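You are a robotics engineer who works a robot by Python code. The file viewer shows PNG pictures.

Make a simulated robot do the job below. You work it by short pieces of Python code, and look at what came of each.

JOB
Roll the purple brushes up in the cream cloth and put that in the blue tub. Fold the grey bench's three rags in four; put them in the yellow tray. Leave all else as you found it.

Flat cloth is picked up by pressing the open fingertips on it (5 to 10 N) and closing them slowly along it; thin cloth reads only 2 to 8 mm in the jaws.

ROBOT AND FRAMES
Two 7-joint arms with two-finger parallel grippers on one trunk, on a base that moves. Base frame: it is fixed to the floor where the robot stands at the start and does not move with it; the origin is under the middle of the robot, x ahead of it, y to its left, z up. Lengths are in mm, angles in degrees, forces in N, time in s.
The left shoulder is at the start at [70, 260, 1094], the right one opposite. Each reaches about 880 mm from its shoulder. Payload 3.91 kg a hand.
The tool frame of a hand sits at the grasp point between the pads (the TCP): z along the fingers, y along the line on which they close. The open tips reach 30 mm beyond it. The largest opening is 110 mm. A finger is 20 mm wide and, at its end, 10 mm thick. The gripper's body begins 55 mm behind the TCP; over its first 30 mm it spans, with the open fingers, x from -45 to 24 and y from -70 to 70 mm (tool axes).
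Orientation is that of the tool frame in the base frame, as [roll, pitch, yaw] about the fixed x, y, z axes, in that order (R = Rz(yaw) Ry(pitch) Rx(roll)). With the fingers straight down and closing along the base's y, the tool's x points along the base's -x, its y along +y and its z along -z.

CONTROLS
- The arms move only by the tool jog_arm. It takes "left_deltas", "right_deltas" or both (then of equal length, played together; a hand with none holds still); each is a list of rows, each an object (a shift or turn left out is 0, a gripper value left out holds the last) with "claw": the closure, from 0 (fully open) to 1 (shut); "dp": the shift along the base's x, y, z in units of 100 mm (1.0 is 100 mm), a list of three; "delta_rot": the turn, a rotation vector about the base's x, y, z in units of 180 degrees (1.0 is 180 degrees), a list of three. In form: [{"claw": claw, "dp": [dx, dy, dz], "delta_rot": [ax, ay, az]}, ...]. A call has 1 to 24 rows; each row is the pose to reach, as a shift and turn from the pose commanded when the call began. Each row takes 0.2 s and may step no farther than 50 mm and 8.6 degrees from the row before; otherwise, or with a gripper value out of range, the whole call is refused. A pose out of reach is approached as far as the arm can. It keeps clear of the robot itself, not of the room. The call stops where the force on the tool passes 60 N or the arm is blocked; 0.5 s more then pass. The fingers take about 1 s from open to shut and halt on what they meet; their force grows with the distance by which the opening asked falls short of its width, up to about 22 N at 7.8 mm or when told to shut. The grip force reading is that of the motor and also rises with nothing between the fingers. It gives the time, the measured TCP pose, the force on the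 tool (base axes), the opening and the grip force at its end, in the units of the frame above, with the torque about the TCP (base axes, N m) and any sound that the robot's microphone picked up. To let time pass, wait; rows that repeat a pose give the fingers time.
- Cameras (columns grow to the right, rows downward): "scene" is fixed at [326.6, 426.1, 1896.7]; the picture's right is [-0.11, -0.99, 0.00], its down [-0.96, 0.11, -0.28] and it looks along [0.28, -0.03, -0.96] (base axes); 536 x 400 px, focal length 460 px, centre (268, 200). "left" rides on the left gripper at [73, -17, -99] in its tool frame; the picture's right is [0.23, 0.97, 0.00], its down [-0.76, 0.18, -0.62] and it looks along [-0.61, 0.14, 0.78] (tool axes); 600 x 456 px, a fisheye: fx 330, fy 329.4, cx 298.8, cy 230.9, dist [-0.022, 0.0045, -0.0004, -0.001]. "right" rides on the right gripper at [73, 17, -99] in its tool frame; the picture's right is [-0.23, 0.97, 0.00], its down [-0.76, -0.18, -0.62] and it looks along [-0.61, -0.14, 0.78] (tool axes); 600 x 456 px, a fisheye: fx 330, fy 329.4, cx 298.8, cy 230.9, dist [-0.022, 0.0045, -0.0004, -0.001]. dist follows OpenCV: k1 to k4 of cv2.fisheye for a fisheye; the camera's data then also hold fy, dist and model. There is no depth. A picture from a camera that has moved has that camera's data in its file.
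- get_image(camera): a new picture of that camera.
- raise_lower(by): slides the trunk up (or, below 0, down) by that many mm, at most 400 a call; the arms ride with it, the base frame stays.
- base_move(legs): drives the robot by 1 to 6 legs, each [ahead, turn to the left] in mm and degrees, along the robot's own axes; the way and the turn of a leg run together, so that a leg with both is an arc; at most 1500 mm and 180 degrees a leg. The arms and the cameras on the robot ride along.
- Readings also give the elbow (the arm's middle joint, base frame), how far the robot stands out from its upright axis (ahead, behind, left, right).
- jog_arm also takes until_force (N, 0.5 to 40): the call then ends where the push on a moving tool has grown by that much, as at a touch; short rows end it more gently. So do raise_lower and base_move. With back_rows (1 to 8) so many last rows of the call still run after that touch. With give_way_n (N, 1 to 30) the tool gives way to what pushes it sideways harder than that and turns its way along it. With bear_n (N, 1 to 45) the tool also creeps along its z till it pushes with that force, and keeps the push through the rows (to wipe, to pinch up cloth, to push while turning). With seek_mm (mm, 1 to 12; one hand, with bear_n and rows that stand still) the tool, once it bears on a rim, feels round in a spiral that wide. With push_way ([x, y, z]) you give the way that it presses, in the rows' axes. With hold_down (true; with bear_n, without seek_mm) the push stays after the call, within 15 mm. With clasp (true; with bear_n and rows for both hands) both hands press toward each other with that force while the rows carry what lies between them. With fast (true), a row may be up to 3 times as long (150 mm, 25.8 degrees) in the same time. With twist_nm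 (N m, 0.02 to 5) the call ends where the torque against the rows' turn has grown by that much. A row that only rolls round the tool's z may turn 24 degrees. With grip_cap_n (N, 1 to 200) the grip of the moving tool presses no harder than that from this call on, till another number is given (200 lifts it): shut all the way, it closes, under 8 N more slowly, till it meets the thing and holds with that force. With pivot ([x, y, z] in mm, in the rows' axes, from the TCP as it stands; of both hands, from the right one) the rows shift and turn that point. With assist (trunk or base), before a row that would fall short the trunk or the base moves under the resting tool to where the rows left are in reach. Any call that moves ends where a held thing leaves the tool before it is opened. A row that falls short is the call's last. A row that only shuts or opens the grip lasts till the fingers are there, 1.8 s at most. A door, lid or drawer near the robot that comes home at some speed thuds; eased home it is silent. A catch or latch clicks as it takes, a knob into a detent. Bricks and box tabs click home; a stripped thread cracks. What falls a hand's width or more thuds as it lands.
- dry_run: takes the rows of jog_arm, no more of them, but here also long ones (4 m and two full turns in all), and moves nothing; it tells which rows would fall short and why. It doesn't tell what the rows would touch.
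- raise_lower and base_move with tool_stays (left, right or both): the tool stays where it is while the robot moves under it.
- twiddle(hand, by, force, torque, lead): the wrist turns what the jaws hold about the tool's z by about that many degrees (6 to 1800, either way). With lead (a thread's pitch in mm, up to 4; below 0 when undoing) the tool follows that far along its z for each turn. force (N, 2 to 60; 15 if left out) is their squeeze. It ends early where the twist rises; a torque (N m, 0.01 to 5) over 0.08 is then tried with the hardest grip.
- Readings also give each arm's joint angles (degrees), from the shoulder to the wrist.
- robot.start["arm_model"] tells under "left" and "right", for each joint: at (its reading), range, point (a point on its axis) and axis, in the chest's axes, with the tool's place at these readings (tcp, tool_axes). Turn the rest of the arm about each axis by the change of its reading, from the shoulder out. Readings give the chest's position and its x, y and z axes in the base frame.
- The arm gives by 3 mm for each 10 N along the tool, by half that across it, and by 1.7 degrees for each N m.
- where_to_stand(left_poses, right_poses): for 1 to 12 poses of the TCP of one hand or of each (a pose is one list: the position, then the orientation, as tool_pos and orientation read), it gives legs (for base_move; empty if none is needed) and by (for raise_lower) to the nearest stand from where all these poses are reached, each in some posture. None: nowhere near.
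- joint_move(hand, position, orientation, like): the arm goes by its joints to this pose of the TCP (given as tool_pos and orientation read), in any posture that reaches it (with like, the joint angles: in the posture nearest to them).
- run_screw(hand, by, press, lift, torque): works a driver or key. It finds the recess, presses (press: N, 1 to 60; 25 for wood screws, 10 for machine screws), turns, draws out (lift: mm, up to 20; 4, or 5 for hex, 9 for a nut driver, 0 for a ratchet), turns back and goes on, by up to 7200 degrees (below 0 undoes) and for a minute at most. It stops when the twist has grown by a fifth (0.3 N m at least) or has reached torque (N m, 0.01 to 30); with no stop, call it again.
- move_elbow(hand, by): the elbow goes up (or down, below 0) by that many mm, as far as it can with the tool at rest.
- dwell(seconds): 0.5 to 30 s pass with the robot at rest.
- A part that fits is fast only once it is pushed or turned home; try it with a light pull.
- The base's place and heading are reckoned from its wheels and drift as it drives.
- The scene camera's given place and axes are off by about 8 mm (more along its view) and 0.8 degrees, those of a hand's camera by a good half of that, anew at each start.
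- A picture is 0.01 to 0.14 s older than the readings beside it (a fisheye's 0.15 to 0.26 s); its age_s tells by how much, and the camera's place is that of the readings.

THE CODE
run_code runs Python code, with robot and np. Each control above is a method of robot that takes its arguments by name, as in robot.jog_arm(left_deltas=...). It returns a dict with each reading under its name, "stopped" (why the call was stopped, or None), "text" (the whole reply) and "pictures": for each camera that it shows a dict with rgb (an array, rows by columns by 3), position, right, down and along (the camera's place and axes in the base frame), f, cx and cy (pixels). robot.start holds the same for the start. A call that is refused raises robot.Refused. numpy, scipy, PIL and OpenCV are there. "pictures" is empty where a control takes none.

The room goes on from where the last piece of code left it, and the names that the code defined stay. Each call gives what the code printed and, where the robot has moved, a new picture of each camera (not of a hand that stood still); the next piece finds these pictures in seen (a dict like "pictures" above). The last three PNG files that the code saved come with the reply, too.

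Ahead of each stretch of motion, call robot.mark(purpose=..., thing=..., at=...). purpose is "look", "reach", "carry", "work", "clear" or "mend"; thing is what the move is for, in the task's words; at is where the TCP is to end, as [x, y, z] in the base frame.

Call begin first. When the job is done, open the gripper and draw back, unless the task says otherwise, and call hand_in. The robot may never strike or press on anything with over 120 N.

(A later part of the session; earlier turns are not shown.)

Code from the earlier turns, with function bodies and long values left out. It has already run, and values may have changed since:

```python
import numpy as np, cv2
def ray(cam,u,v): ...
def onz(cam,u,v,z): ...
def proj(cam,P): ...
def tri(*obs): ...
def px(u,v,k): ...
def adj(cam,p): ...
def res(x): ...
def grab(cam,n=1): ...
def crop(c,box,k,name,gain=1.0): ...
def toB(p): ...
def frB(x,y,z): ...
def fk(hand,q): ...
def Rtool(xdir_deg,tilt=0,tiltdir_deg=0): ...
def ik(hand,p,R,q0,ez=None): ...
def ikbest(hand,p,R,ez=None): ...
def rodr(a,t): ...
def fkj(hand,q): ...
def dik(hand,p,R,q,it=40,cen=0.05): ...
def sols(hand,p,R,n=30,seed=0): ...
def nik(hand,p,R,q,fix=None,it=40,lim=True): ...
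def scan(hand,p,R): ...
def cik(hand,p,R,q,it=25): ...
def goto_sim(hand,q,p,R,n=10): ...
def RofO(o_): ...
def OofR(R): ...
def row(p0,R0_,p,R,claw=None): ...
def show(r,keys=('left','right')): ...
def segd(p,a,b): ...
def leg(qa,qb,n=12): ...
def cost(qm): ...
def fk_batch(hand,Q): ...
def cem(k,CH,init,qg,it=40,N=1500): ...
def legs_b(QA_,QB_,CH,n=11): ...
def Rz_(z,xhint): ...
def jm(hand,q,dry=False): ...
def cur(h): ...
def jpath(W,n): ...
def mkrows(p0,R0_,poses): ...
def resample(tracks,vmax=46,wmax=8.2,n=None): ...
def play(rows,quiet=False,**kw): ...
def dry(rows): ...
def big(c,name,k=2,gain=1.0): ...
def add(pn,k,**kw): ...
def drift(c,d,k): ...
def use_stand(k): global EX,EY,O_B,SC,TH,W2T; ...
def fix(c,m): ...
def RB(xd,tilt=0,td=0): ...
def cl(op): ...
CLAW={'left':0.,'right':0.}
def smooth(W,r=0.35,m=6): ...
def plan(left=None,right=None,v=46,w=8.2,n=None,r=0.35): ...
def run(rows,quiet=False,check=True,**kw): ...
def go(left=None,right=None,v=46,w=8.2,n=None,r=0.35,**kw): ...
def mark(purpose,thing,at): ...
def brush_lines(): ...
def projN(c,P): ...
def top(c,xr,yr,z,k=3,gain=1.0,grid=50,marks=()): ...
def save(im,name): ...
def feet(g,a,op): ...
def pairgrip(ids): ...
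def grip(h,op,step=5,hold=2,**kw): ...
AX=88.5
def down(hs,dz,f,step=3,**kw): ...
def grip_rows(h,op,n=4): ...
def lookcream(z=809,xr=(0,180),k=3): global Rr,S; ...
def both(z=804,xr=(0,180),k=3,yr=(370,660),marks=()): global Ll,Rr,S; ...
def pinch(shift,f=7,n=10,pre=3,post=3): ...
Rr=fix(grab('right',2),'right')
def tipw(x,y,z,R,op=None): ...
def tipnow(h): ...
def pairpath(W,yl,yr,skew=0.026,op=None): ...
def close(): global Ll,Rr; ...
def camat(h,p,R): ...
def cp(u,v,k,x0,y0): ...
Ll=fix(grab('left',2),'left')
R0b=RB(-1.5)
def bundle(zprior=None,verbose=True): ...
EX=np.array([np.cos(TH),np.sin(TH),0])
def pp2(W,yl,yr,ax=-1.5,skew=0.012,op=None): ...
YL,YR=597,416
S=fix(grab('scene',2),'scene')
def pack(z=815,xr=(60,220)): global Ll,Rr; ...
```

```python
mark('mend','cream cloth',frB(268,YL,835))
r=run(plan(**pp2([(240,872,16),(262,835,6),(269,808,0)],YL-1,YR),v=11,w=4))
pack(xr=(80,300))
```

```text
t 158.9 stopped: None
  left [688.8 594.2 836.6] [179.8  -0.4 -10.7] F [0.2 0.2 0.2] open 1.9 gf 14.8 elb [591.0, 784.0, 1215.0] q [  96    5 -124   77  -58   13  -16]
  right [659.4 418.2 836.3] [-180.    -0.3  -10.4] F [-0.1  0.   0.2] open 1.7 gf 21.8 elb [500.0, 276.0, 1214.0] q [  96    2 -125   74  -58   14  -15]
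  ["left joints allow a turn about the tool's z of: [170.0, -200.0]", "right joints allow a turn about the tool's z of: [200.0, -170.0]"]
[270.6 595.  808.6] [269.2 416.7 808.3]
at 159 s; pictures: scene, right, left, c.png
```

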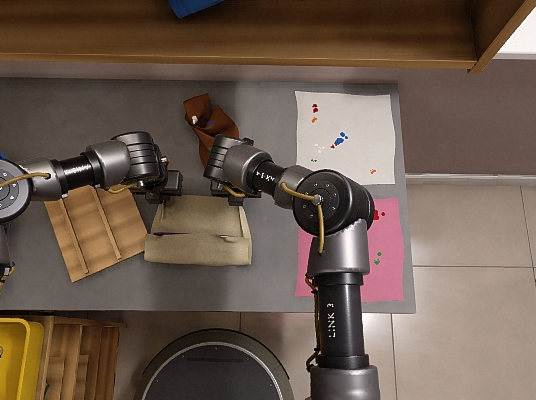

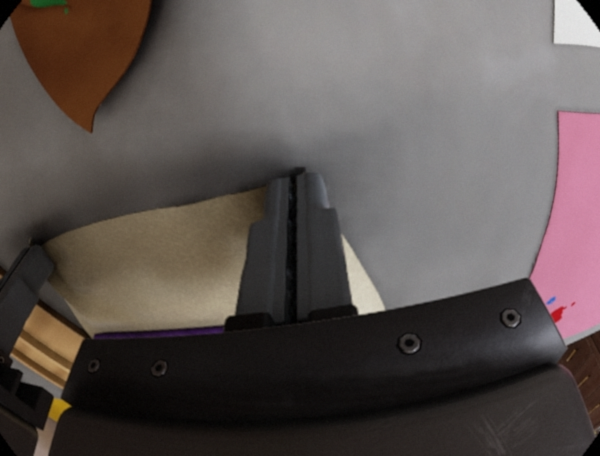

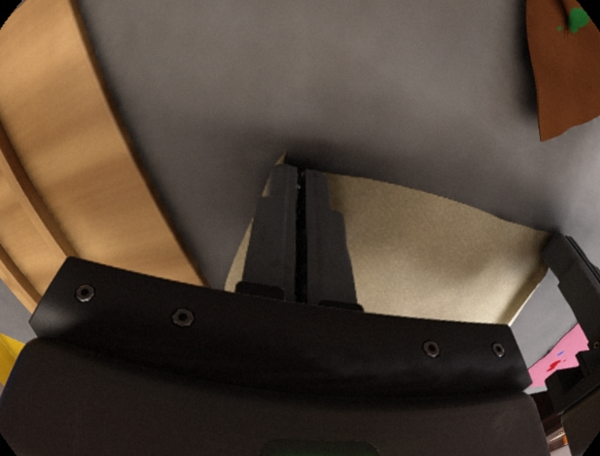

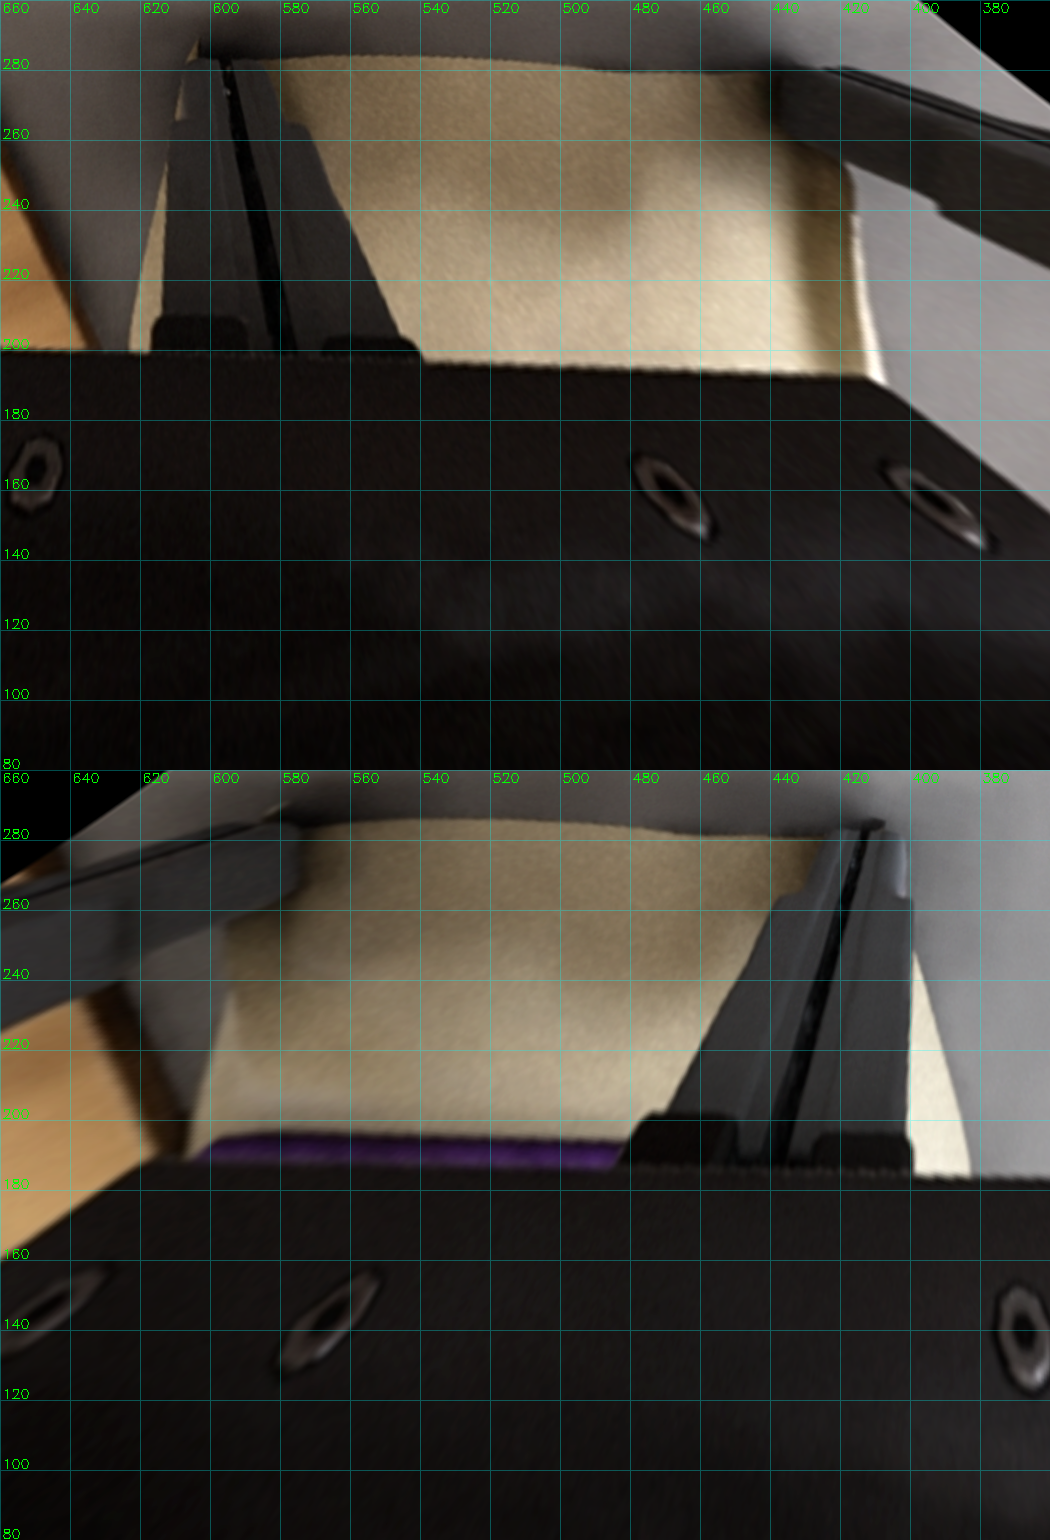

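```python
S=fix(grab('scene',6),'scene');save(top(S,(80,300),(360,660),812,4,1.3,grid=20),'a.png')
```

```text
at 159 s; pictures: a.png
```

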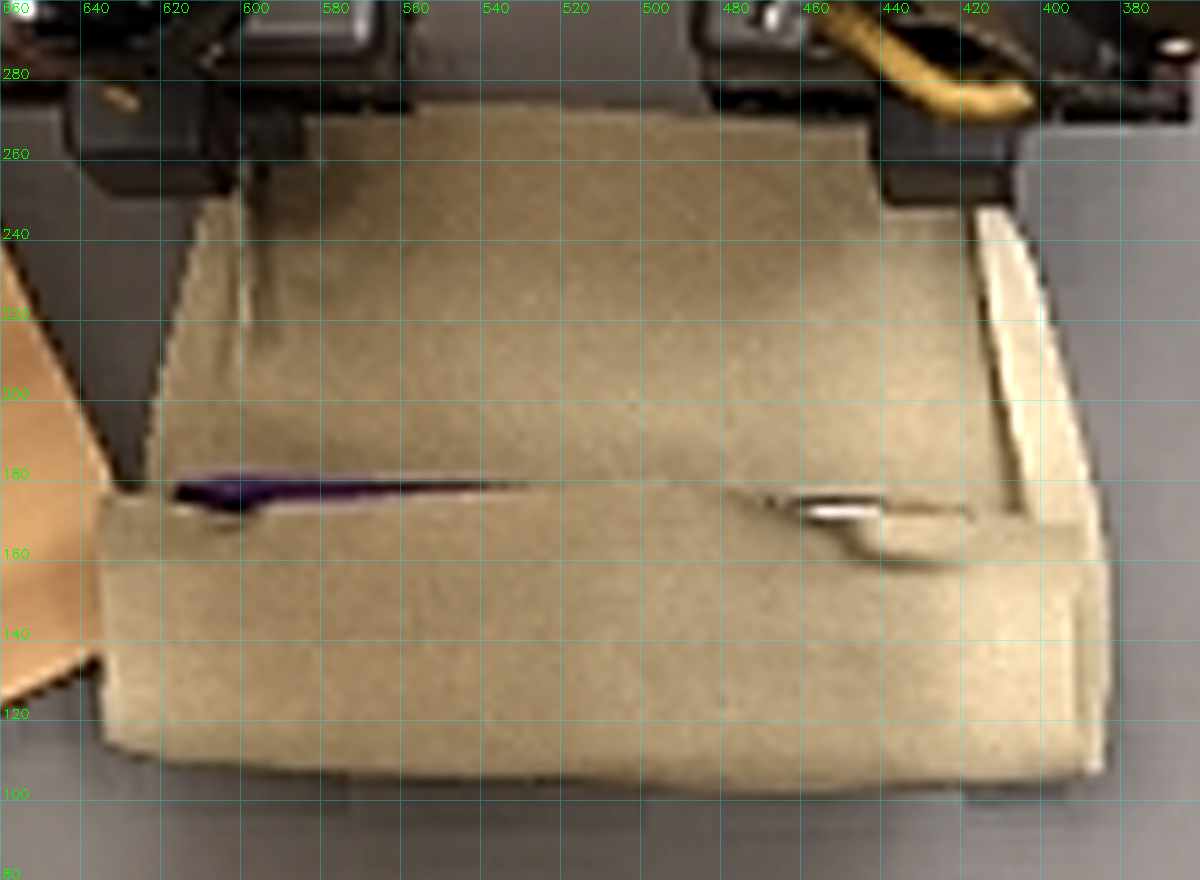

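```python
mark('clear','cream cloth',frB(270,YL,855))
r=go(left=[tipw(270.5,599,806,R0b,12),tipw(270.5,605,806,R0b,24),tipw(270,605,830,R0b,24)],right=[tipw(269,412,806,R0b,12),tipw(269,406,806,R0b,24),tipw(268.5,406,830,R0b,24)],v=4,r=0,quiet=True)
mark('work','purple brushes',frB(146,588,834))
r=go(left=[tipw(235,596,836,R0b,24),tipw(200,588,825,R0b,24),tipw(198,588,805.8,R0b,24)],right=[tipw(235,416,836,R0b,24),tipw(198,428,825,R0b,24),tipw(196,428,805.8,R0b,24)],v=12,quiet=True)
r=go(left=[tipw(168,588,805.8,R0b,24)],right=[tipw(166,428,805.8,R0b,24)],v=3.5)
S=fix(grab('scene',4),'scene');save(top(S,(60,300),(360,660),812,3.5,1.3,grid=20),'a.png');pack(xr=(80,300))
```

```text
t 165.5 stopped: None
  left [587.2 603.9 833.6] [179.8  -0.1 -10.6] F [ 0.3 -0.1 -0.3] open 23.5 gf 0.3 elb [595.0, 808.0, 1217.0] q [  96    8 -120  101  -60    0    0]
  right [559.9 445.4 833. ] [180.    0.1 -10.7] F [-0.1  0.1  0. ] open 24.0 gf 0.1 elb [496.0, 252.0, 1217.0] q [  96    6 -120   99  -60    1    2]
  ["left joints allow a turn about the tool's z of: [180.0, -170.0]", "right joints allow a turn about the tool's z of: [170.0, -180.0]"]
[168.6 588.6 805.6] [166.4 427.9 805. ]
at 166 s; pictures: scene, right, left, a.png, c.png
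```

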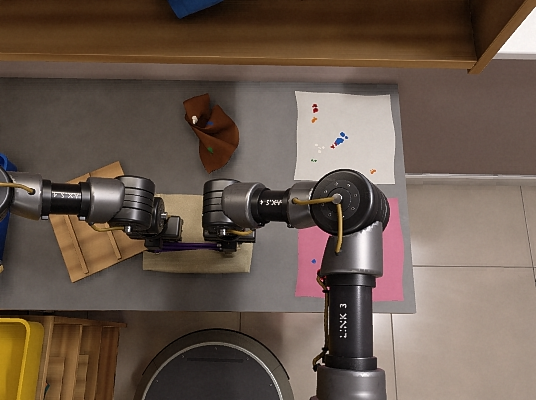

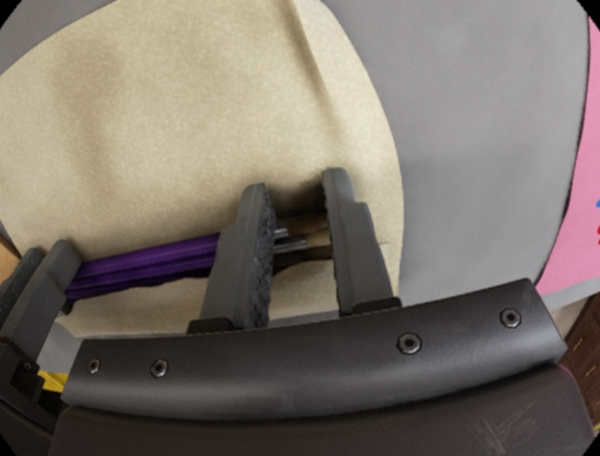

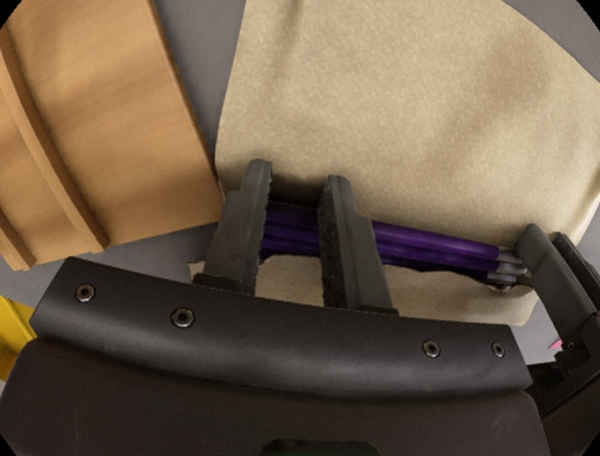

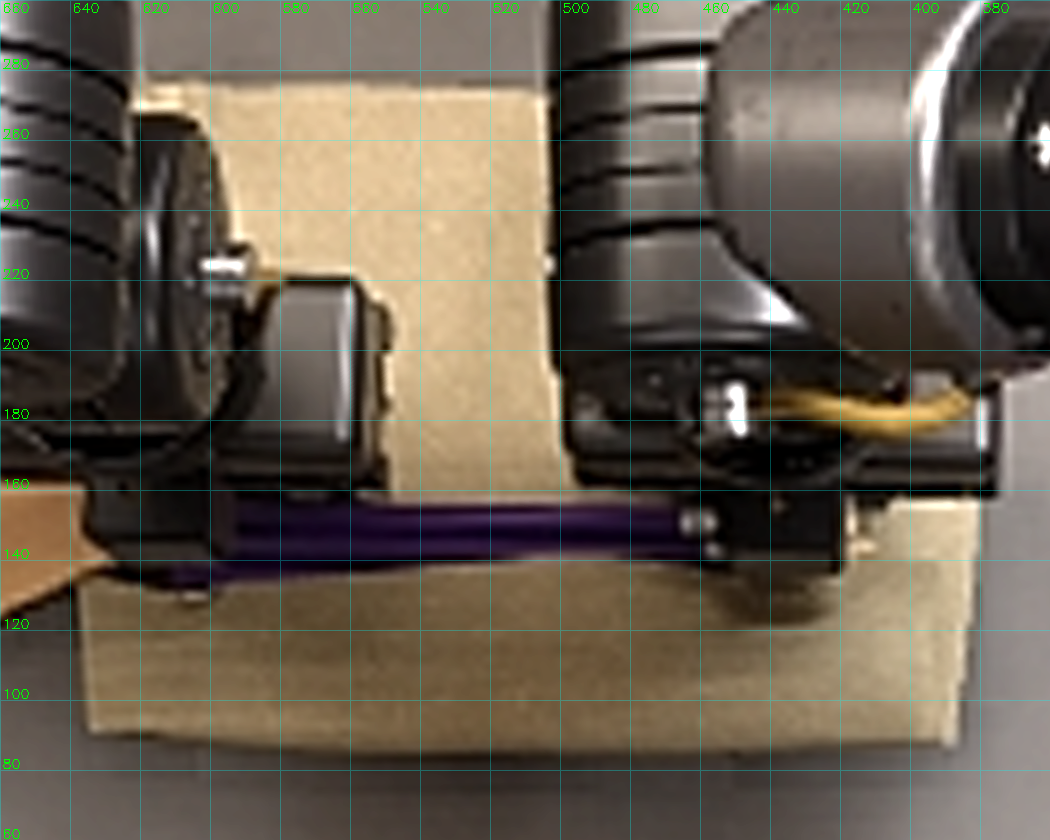

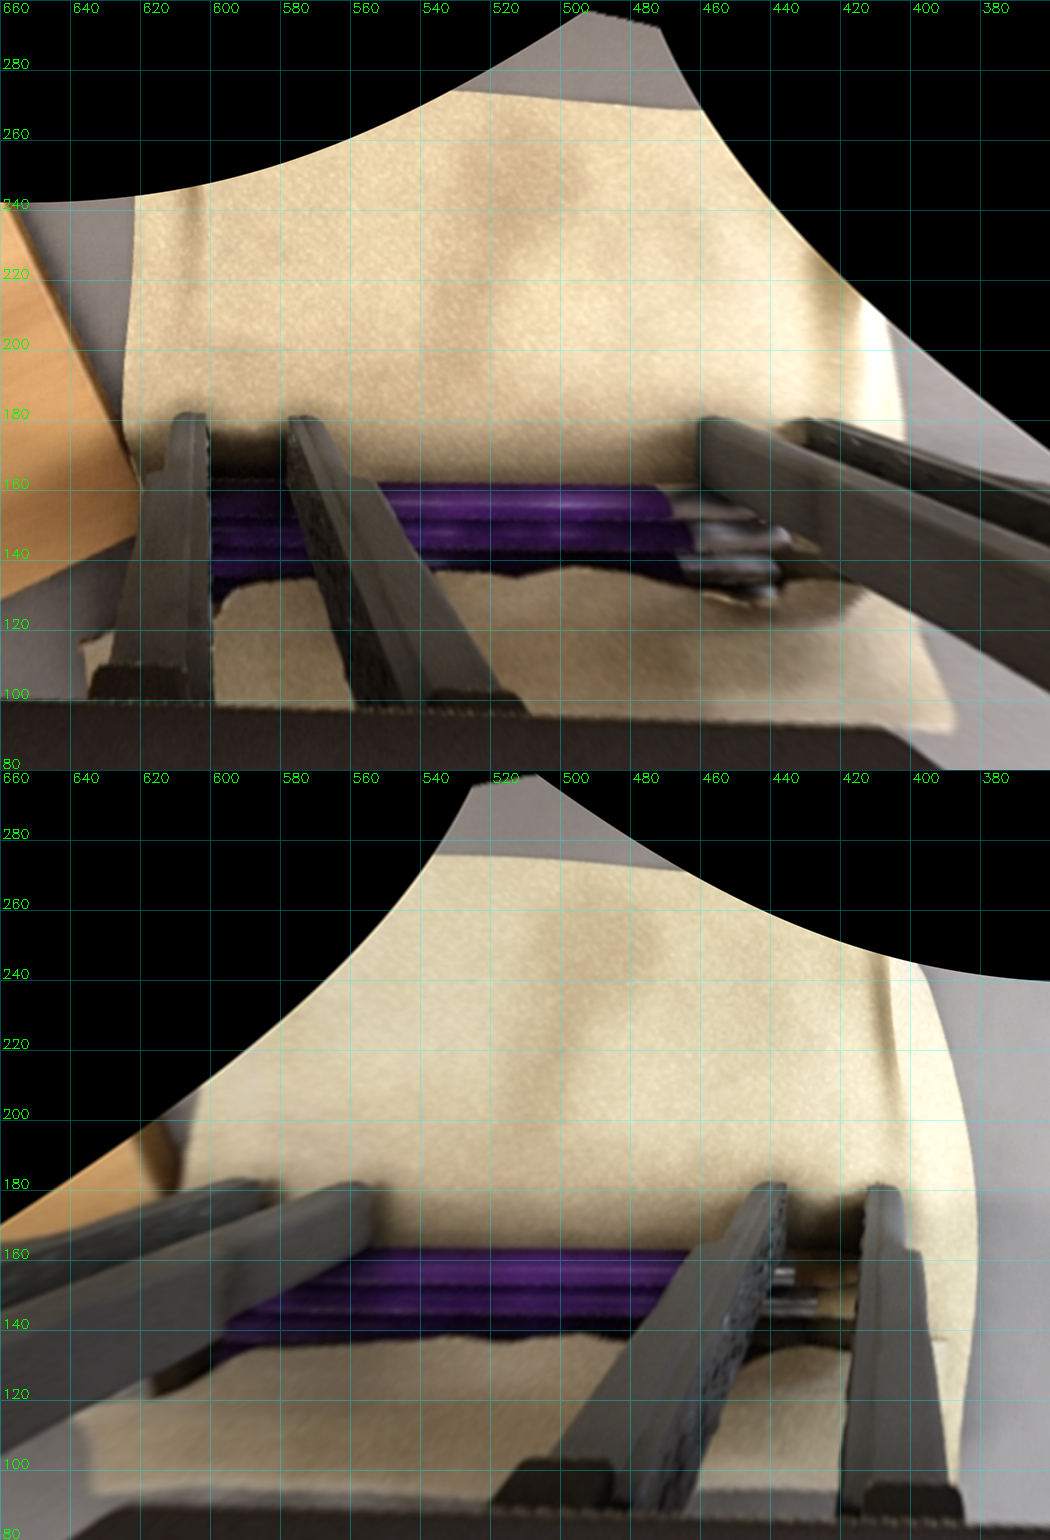

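```python
crop(Ll,(330,200,560,340),5,'a.png',1.3);crop(Rr,(40,210,270,350),5,'b.png',1.2);crop(Rr,(250,190,420,330),5,'c.png',1.3)
```

```text
at 166 s; pictures: a.png, b.png, c.png
```

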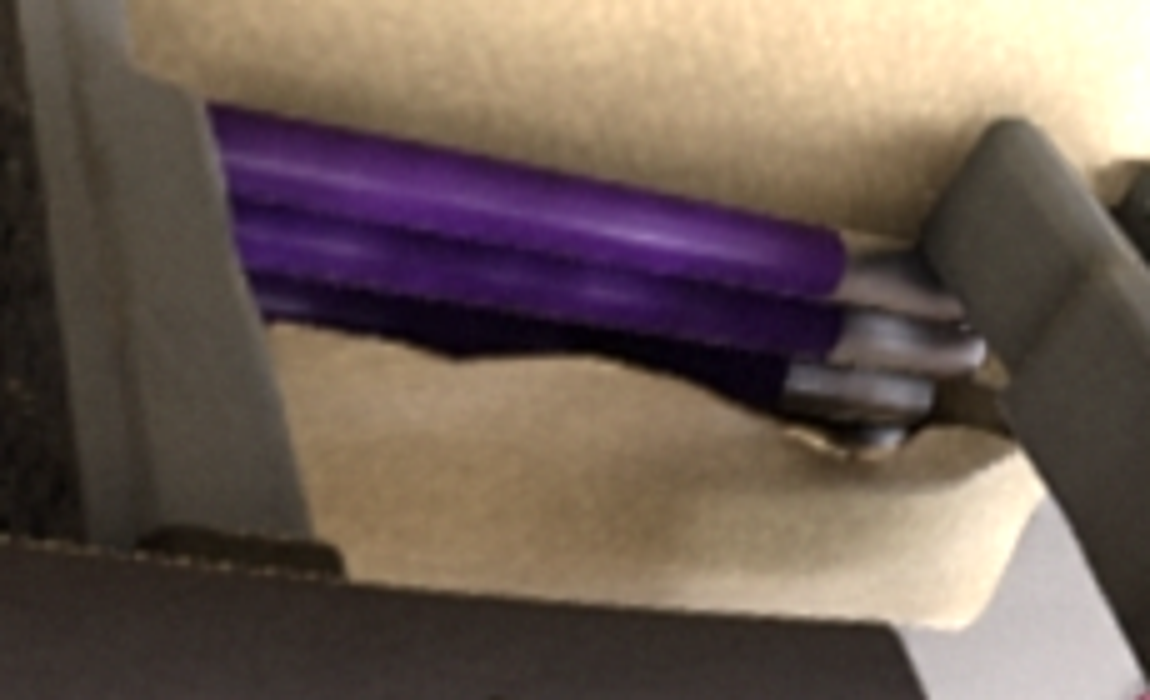

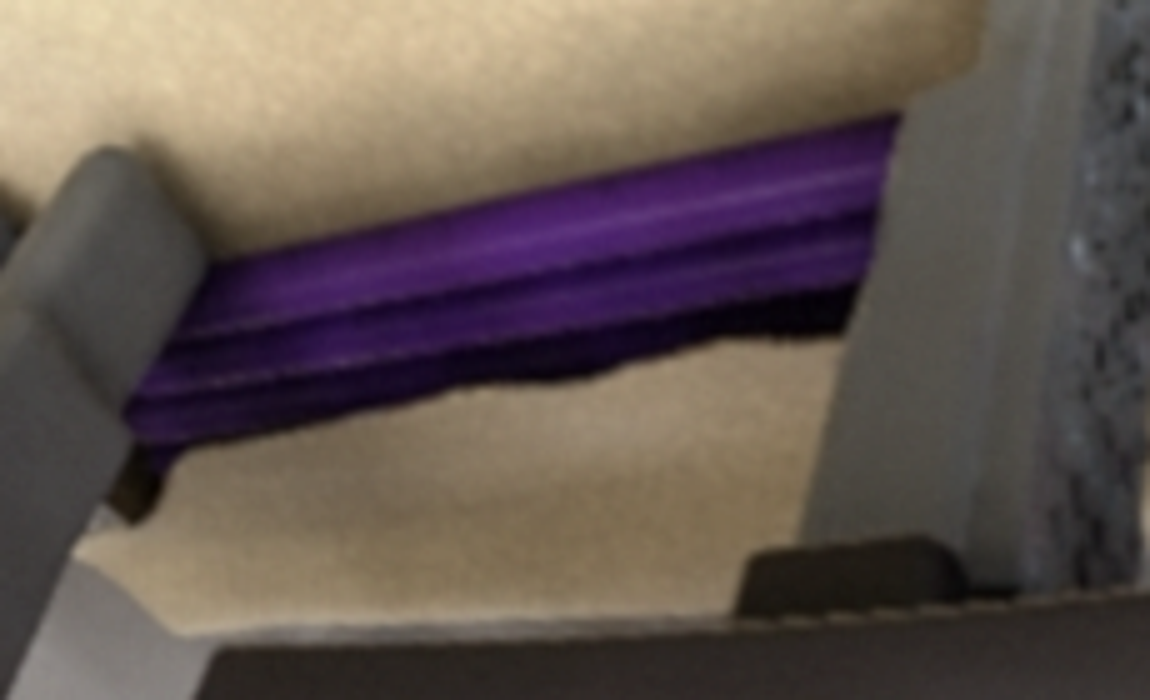

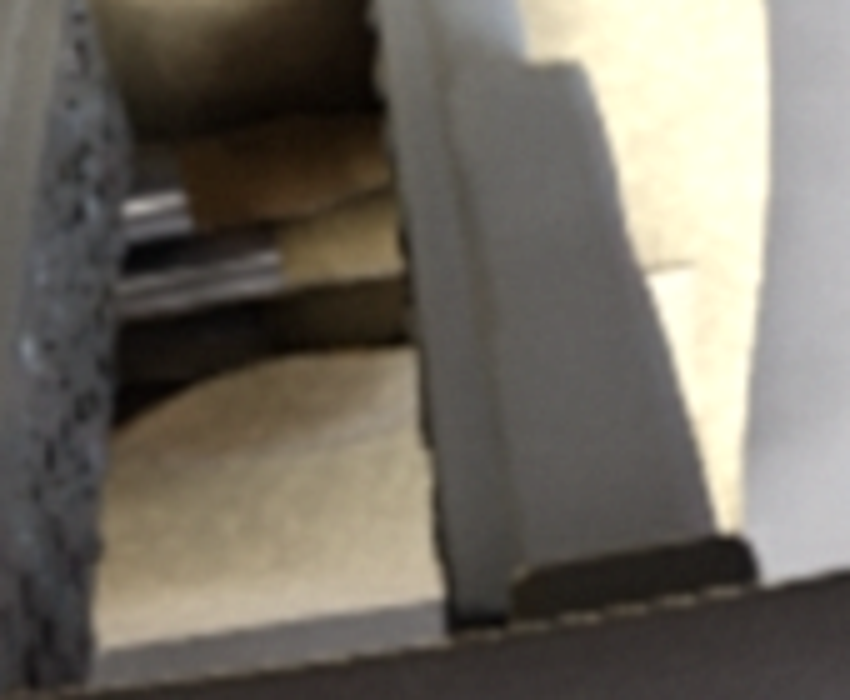

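```python
YL,YR=598,446
mark('mend','cream cloth',frB(132,YL,842))
r=go(left=[tipw(176,589,812,R0b,24),tipw(172,596,840,RB(12),24),tipw(138,YL,842,RB(80),24),tipw(133,YL,829,RB(AX),24)],right=[tipw(174,427,812,R0b,24),tipw(170,424,840,RB(-15),24),tipw(138,YR-6,842,RB(-83),24),tipw(133,YR,829,RB(AX-180),24)],v=14,w=8)
close();save(np.vstack([np.hstack([top(Ll,(70,180),(480,650),z_,4,1.3,grid=10),top(Rr,(70,180),(370,550),z_,4,1.1,grid=10)]) for z_ in (815,)]),'c.png')
```

```text
t 169.2 stopped: None
  left [552.8 617.7 857.4] [-179.8    0.    79.3] F [ 0.2  0.2 -0.4] open 23.5 gf 0.0 elb [597.0, 834.0, 1203.0] q [  93   13 -110  111  -71   -4   96]
  right [529.4 468.8 857.3] [-179.7   -0.2 -100.4] F [-0.3  0.   0. ] open 24.0 gf 0.0 elb [496.0, 251.0, 1201.0] q [  93    7 -109  106  -72   -3   98]
  ["left joints allow a turn about the tool's z of: [270.0, -70.0]", "right joints allow a turn about the tool's z of: [70.0, -280.0]"]
at 169 s; pictures: scene, right, left, a.png, b.png, c.png
```

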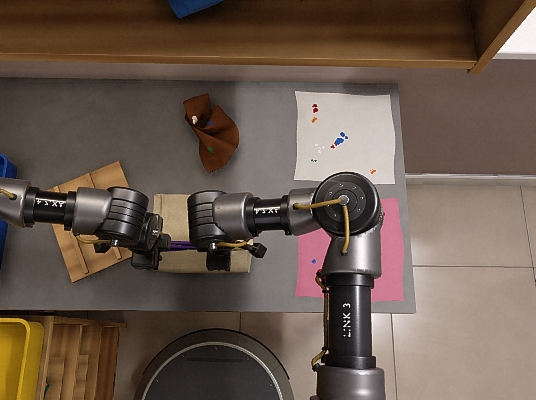

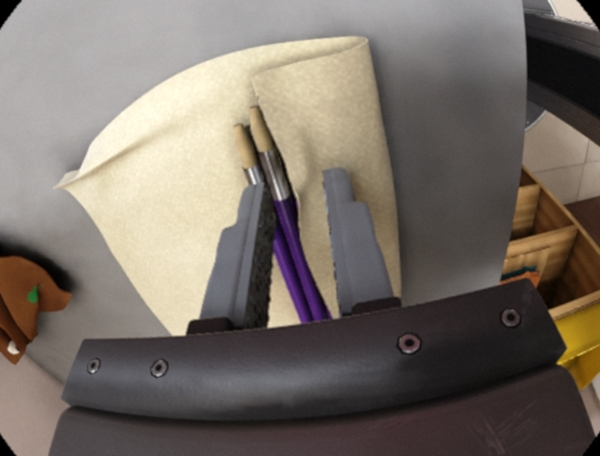

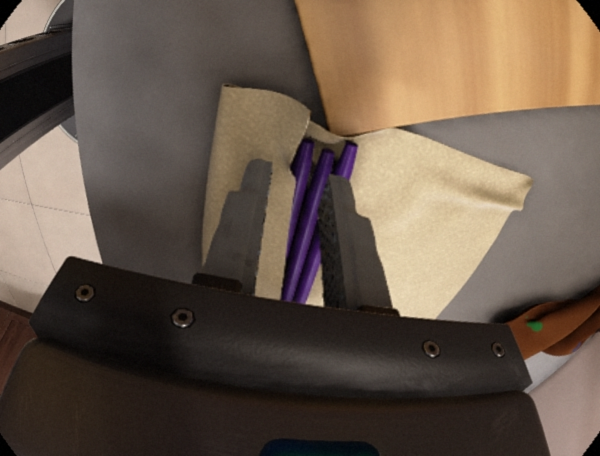

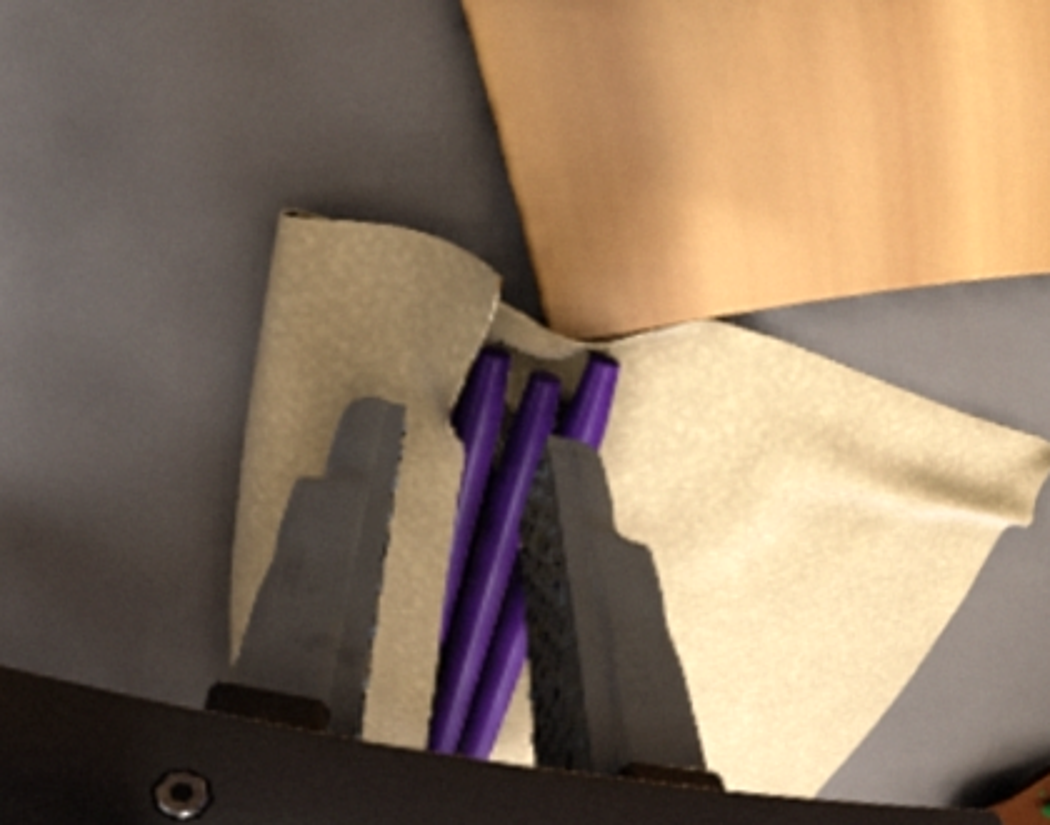

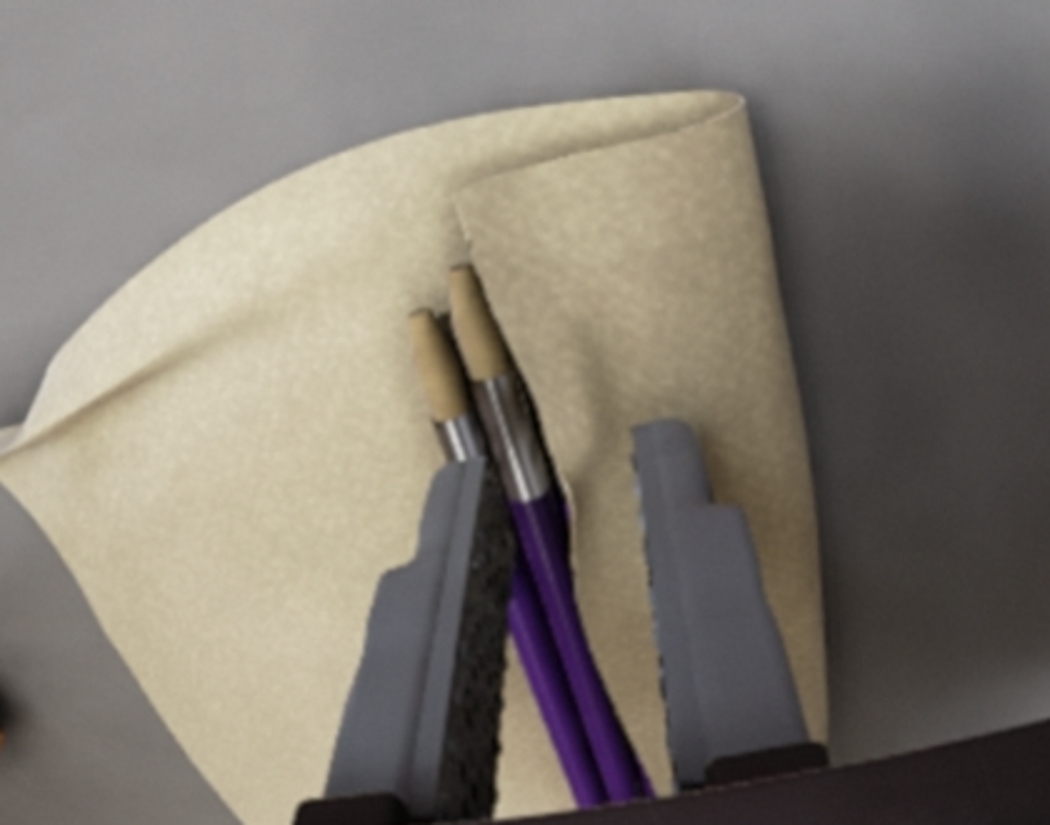

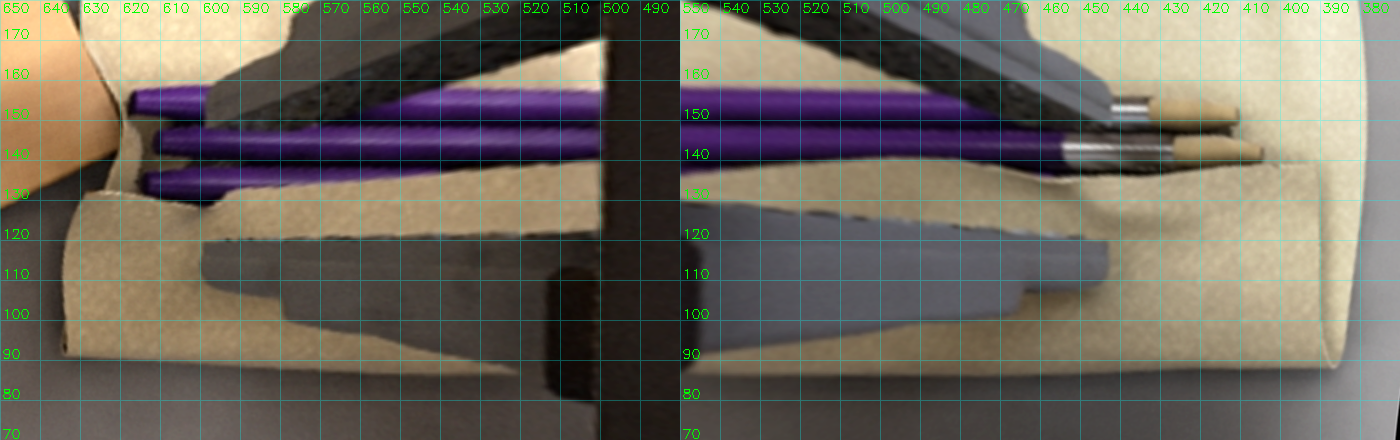

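```python
r=go(left=[tipw(131,YL,824,RB(AX),24)],right=[tipw(136,YR,824,RB(AX-180),24)],v=4,quiet=True)
r=down(['left','right'],13,1.0,1.5)
print(tipnow('left'),tipnow('right'));close()
```

```text
t 172.7 stopped: stopped in row 9 (right hand): the force on the tool changed by as much as was asked; the commanded pose now lies on the row's line, as far along as the tool got
  left [552.1 619.2 840.6] [-179.8    0.    79.6] F [-0.2  0.4 -0.2] open 23.5 gf 0.0 elb [597.0, 833.0, 1190.0] q [  91   13 -111  109  -70   -5   95]
  right [533.1 468.1 840.7] [ 179.7    0.3 -100.5] F [-0.2 -0.1  0.9] open 23.8 gf 0.0 elb [496.0, 250.0, 1187.0] q [  91    7 -110  103  -70   -4   96]
  ["left joints allow a turn about the tool's z of: [270.0, -80.0]", "right joints allow a turn about the tool's z of: [80.0, -280.0]", "stopped in row 9 (right hand): the force on the tool changed by as much as was asked; the commanded pose now lies on the row's line, as far along as the tool got"]
[131.3 598.3 812.6] [136.3 446.2 812.7]
at 173 s; pictures: scene, right, left, a.png, b.png
```

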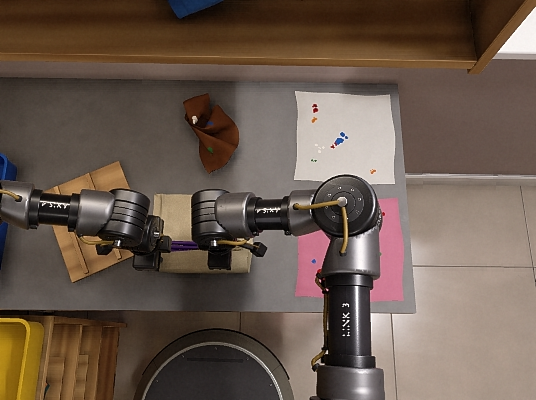

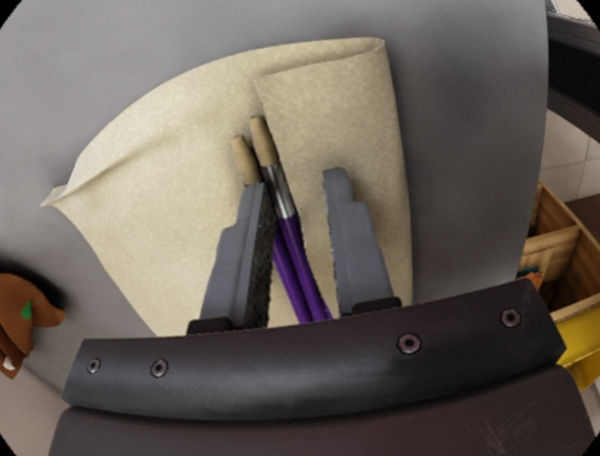

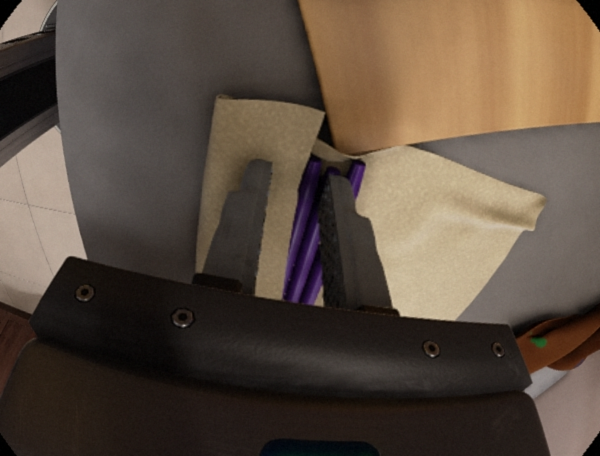

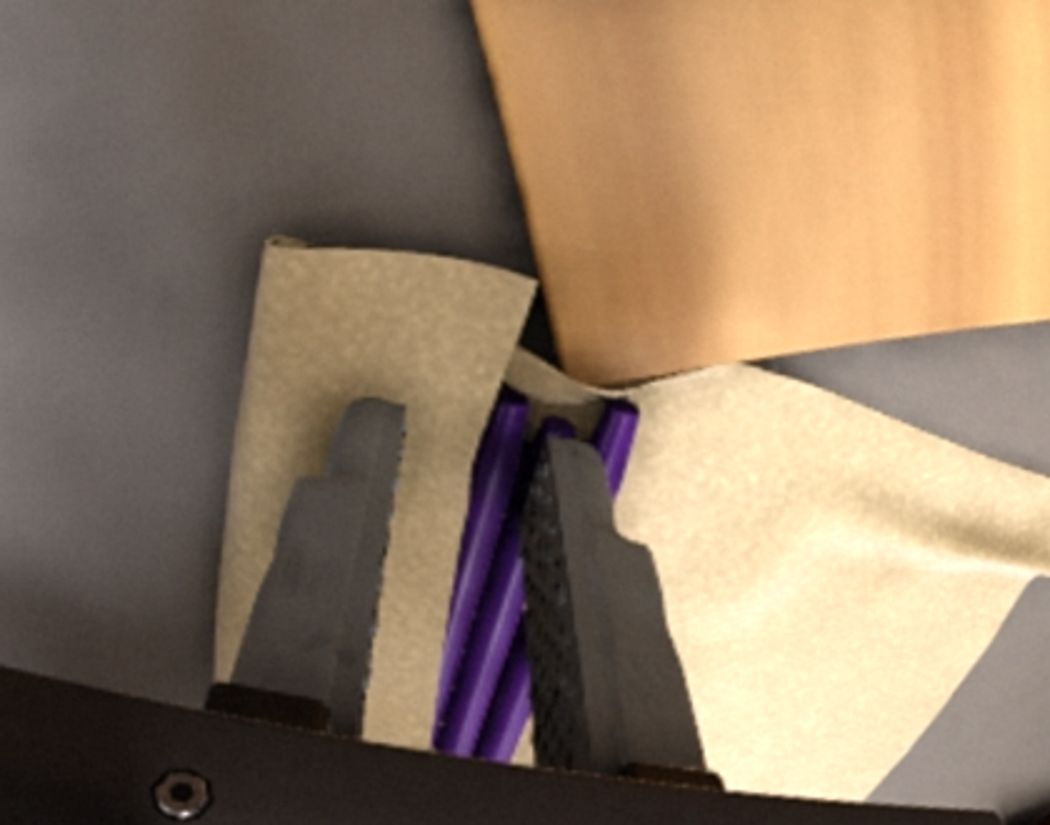

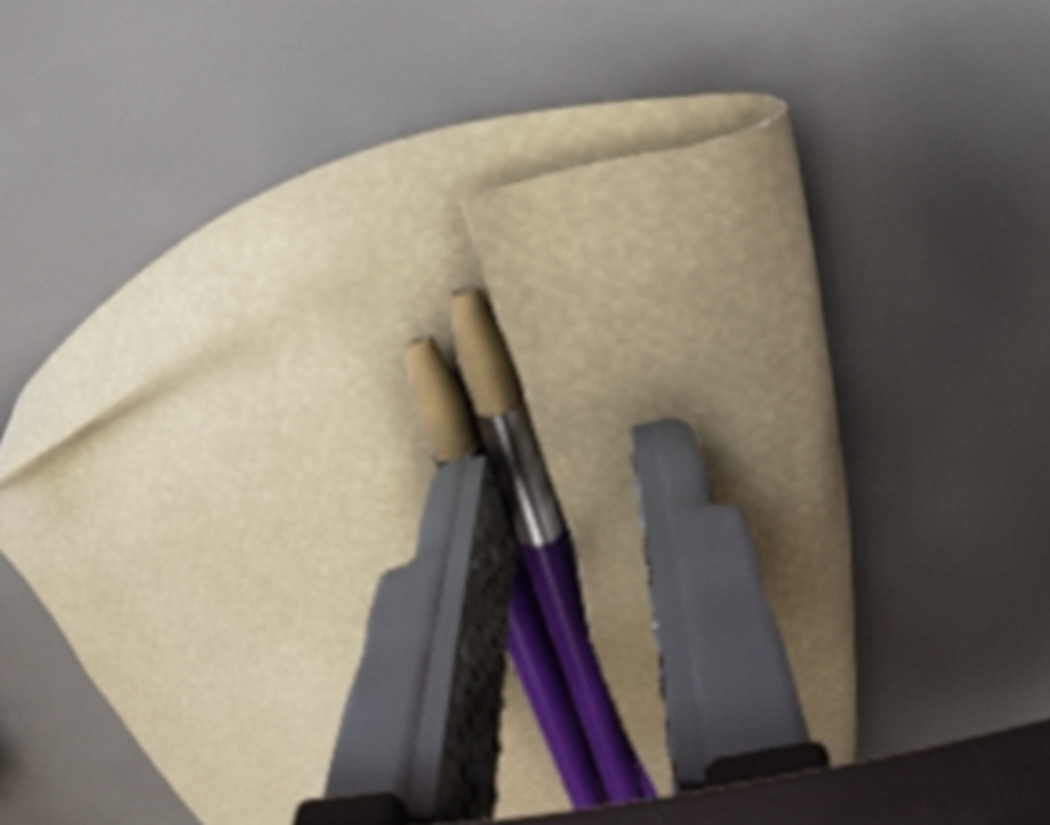

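```python
def closeshift(shift,n=7,post=4,op=0):
    a={}
    for h,d in shift.items():
        c0=CLAW[h];d=np.array(d,float);c1=cl(op)
        a[h+'_deltas']=[{'claw':float(c0+(c1-c0)*(i+1)/n),'dp':[float(v) for v in d*(i+1)/n/100]} for i in range(n)]+[{'claw':float(c1),'dp':[float(v) for v in (d+[0,0,0.01*k])/100]} for k in range(post)]
    r=robot.jog_arm(**a)
    for h in shift:CLAW[h]=cl(op)
    show(r,list(shift));return r
r=closeshift({'left':-EX*10,'right':-EX*10});close()
```

```text
t 175.3 stopped: None
  left [542.3 620.5 841.7] [-179.8    0.1   79.7] F [ 0.5 -0.3  0.5] open 1.7 gf 16.9 elb [597.0, 833.0, 1189.0] q [  91   13 -111  112  -70   -6   98]
  right [523.5 469.9 842.2] [ 179.8    0.3 -100.5] F [1.  0.2 3.3] open 1.7 gf 16.6 elb [496.0, 250.0, 1187.0] q [  91    7 -110  106  -71   -4   98]
  ["left joints allow a turn about the tool's z of: [280.0, -70.0]", "right joints allow a turn about the tool's z of: [70.0, -280.0]"]
at 175 s; pictures: scene, right, left, a.png, b.png
```

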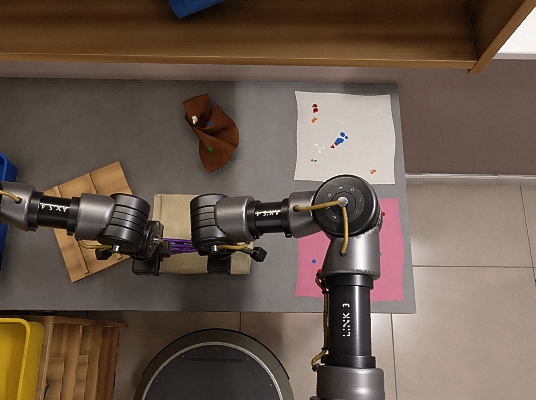

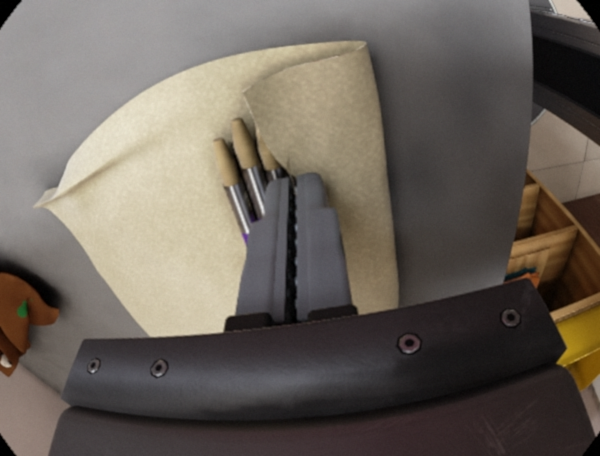

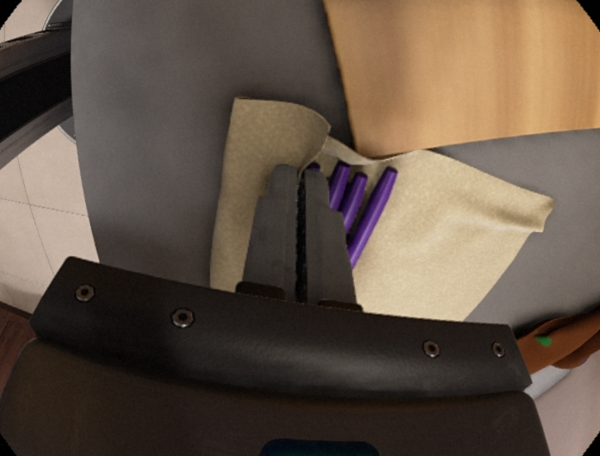

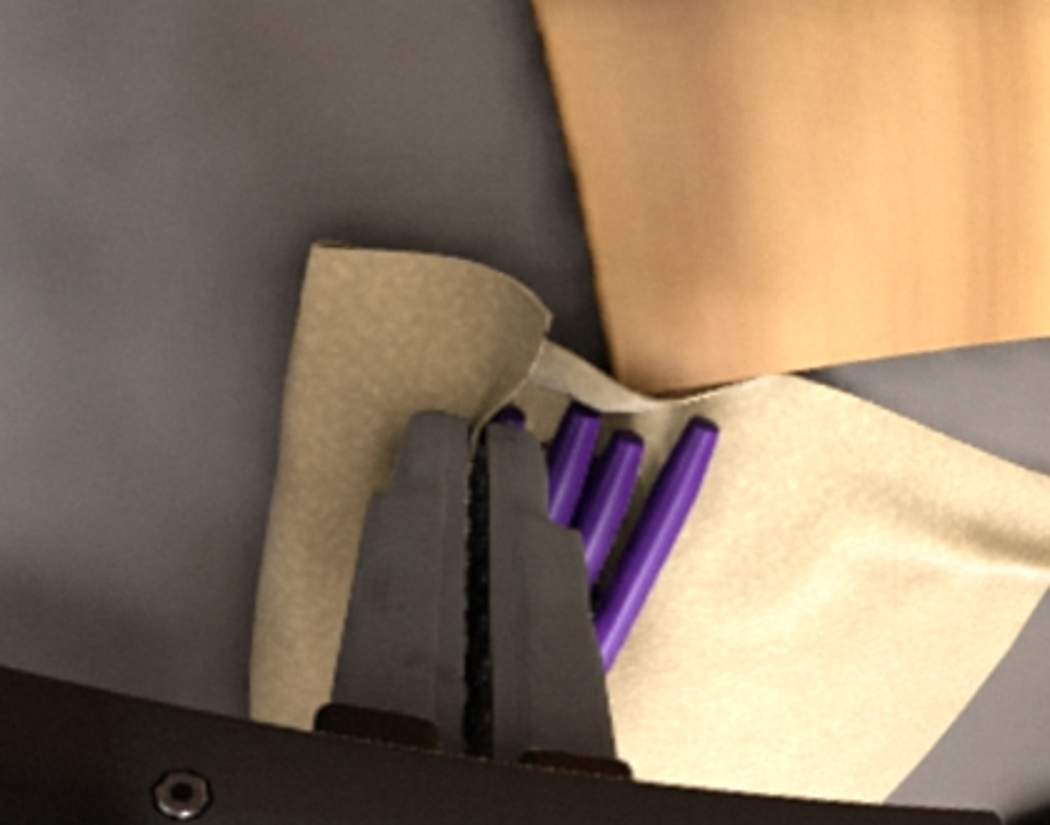

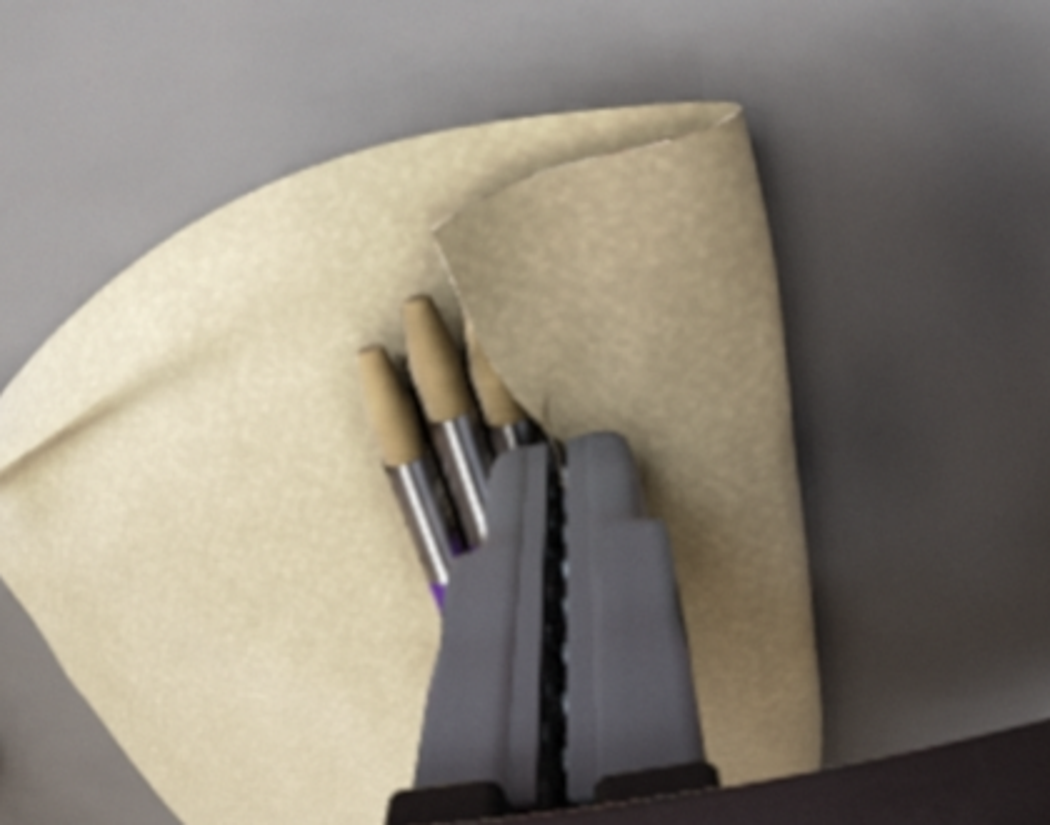

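```python
mark('work','cream cloth',frB(125,YL,905))
r=run(plan(**pairpath([(116,824,0),(100,846,0),(112,862,6),(126,877,12)],YL,YR,skew=-0.015),v=7,w=4))
close();save(np.vstack([np.hstack([top(Ll,(70,200),(480,650),z_,4,1.3,grid=10),top(Rr,(70,200),(370,550),z_,4,1.1,grid=10)]) for z_ in (811,)]),'c.png');print(tipnow('left'),tipnow('right'))
```

```text
t 178.2 stopped: None
  left [550.1 619.5 904.4] [-168.2    0.1   79.1] F [-0.1  0.1 -0.8] open 1.7 gf 16.6 elb [594.0, 836.0, 1243.0] q [  99   13 -110  106  -70   15   91]
  right [528.5 468.7 903. ] [ 168.3   -0.2 -100.5] F [-0.1  0.  -0.1] open 1.7 gf 16.3 elb [493.0, 250.0, 1238.0] q [  98    7 -108  100  -71   16   93]
  ["left joints allow a turn about the tool's z of: [270.0, -80.0]", "right joints allow a turn about the tool's z of: [80.0, -280.0]"]
[123.7 598.4 877. ] [126.1 446.  875.6]
at 179 s; pictures: scene, right, left, a.png, b.png, c.png
```

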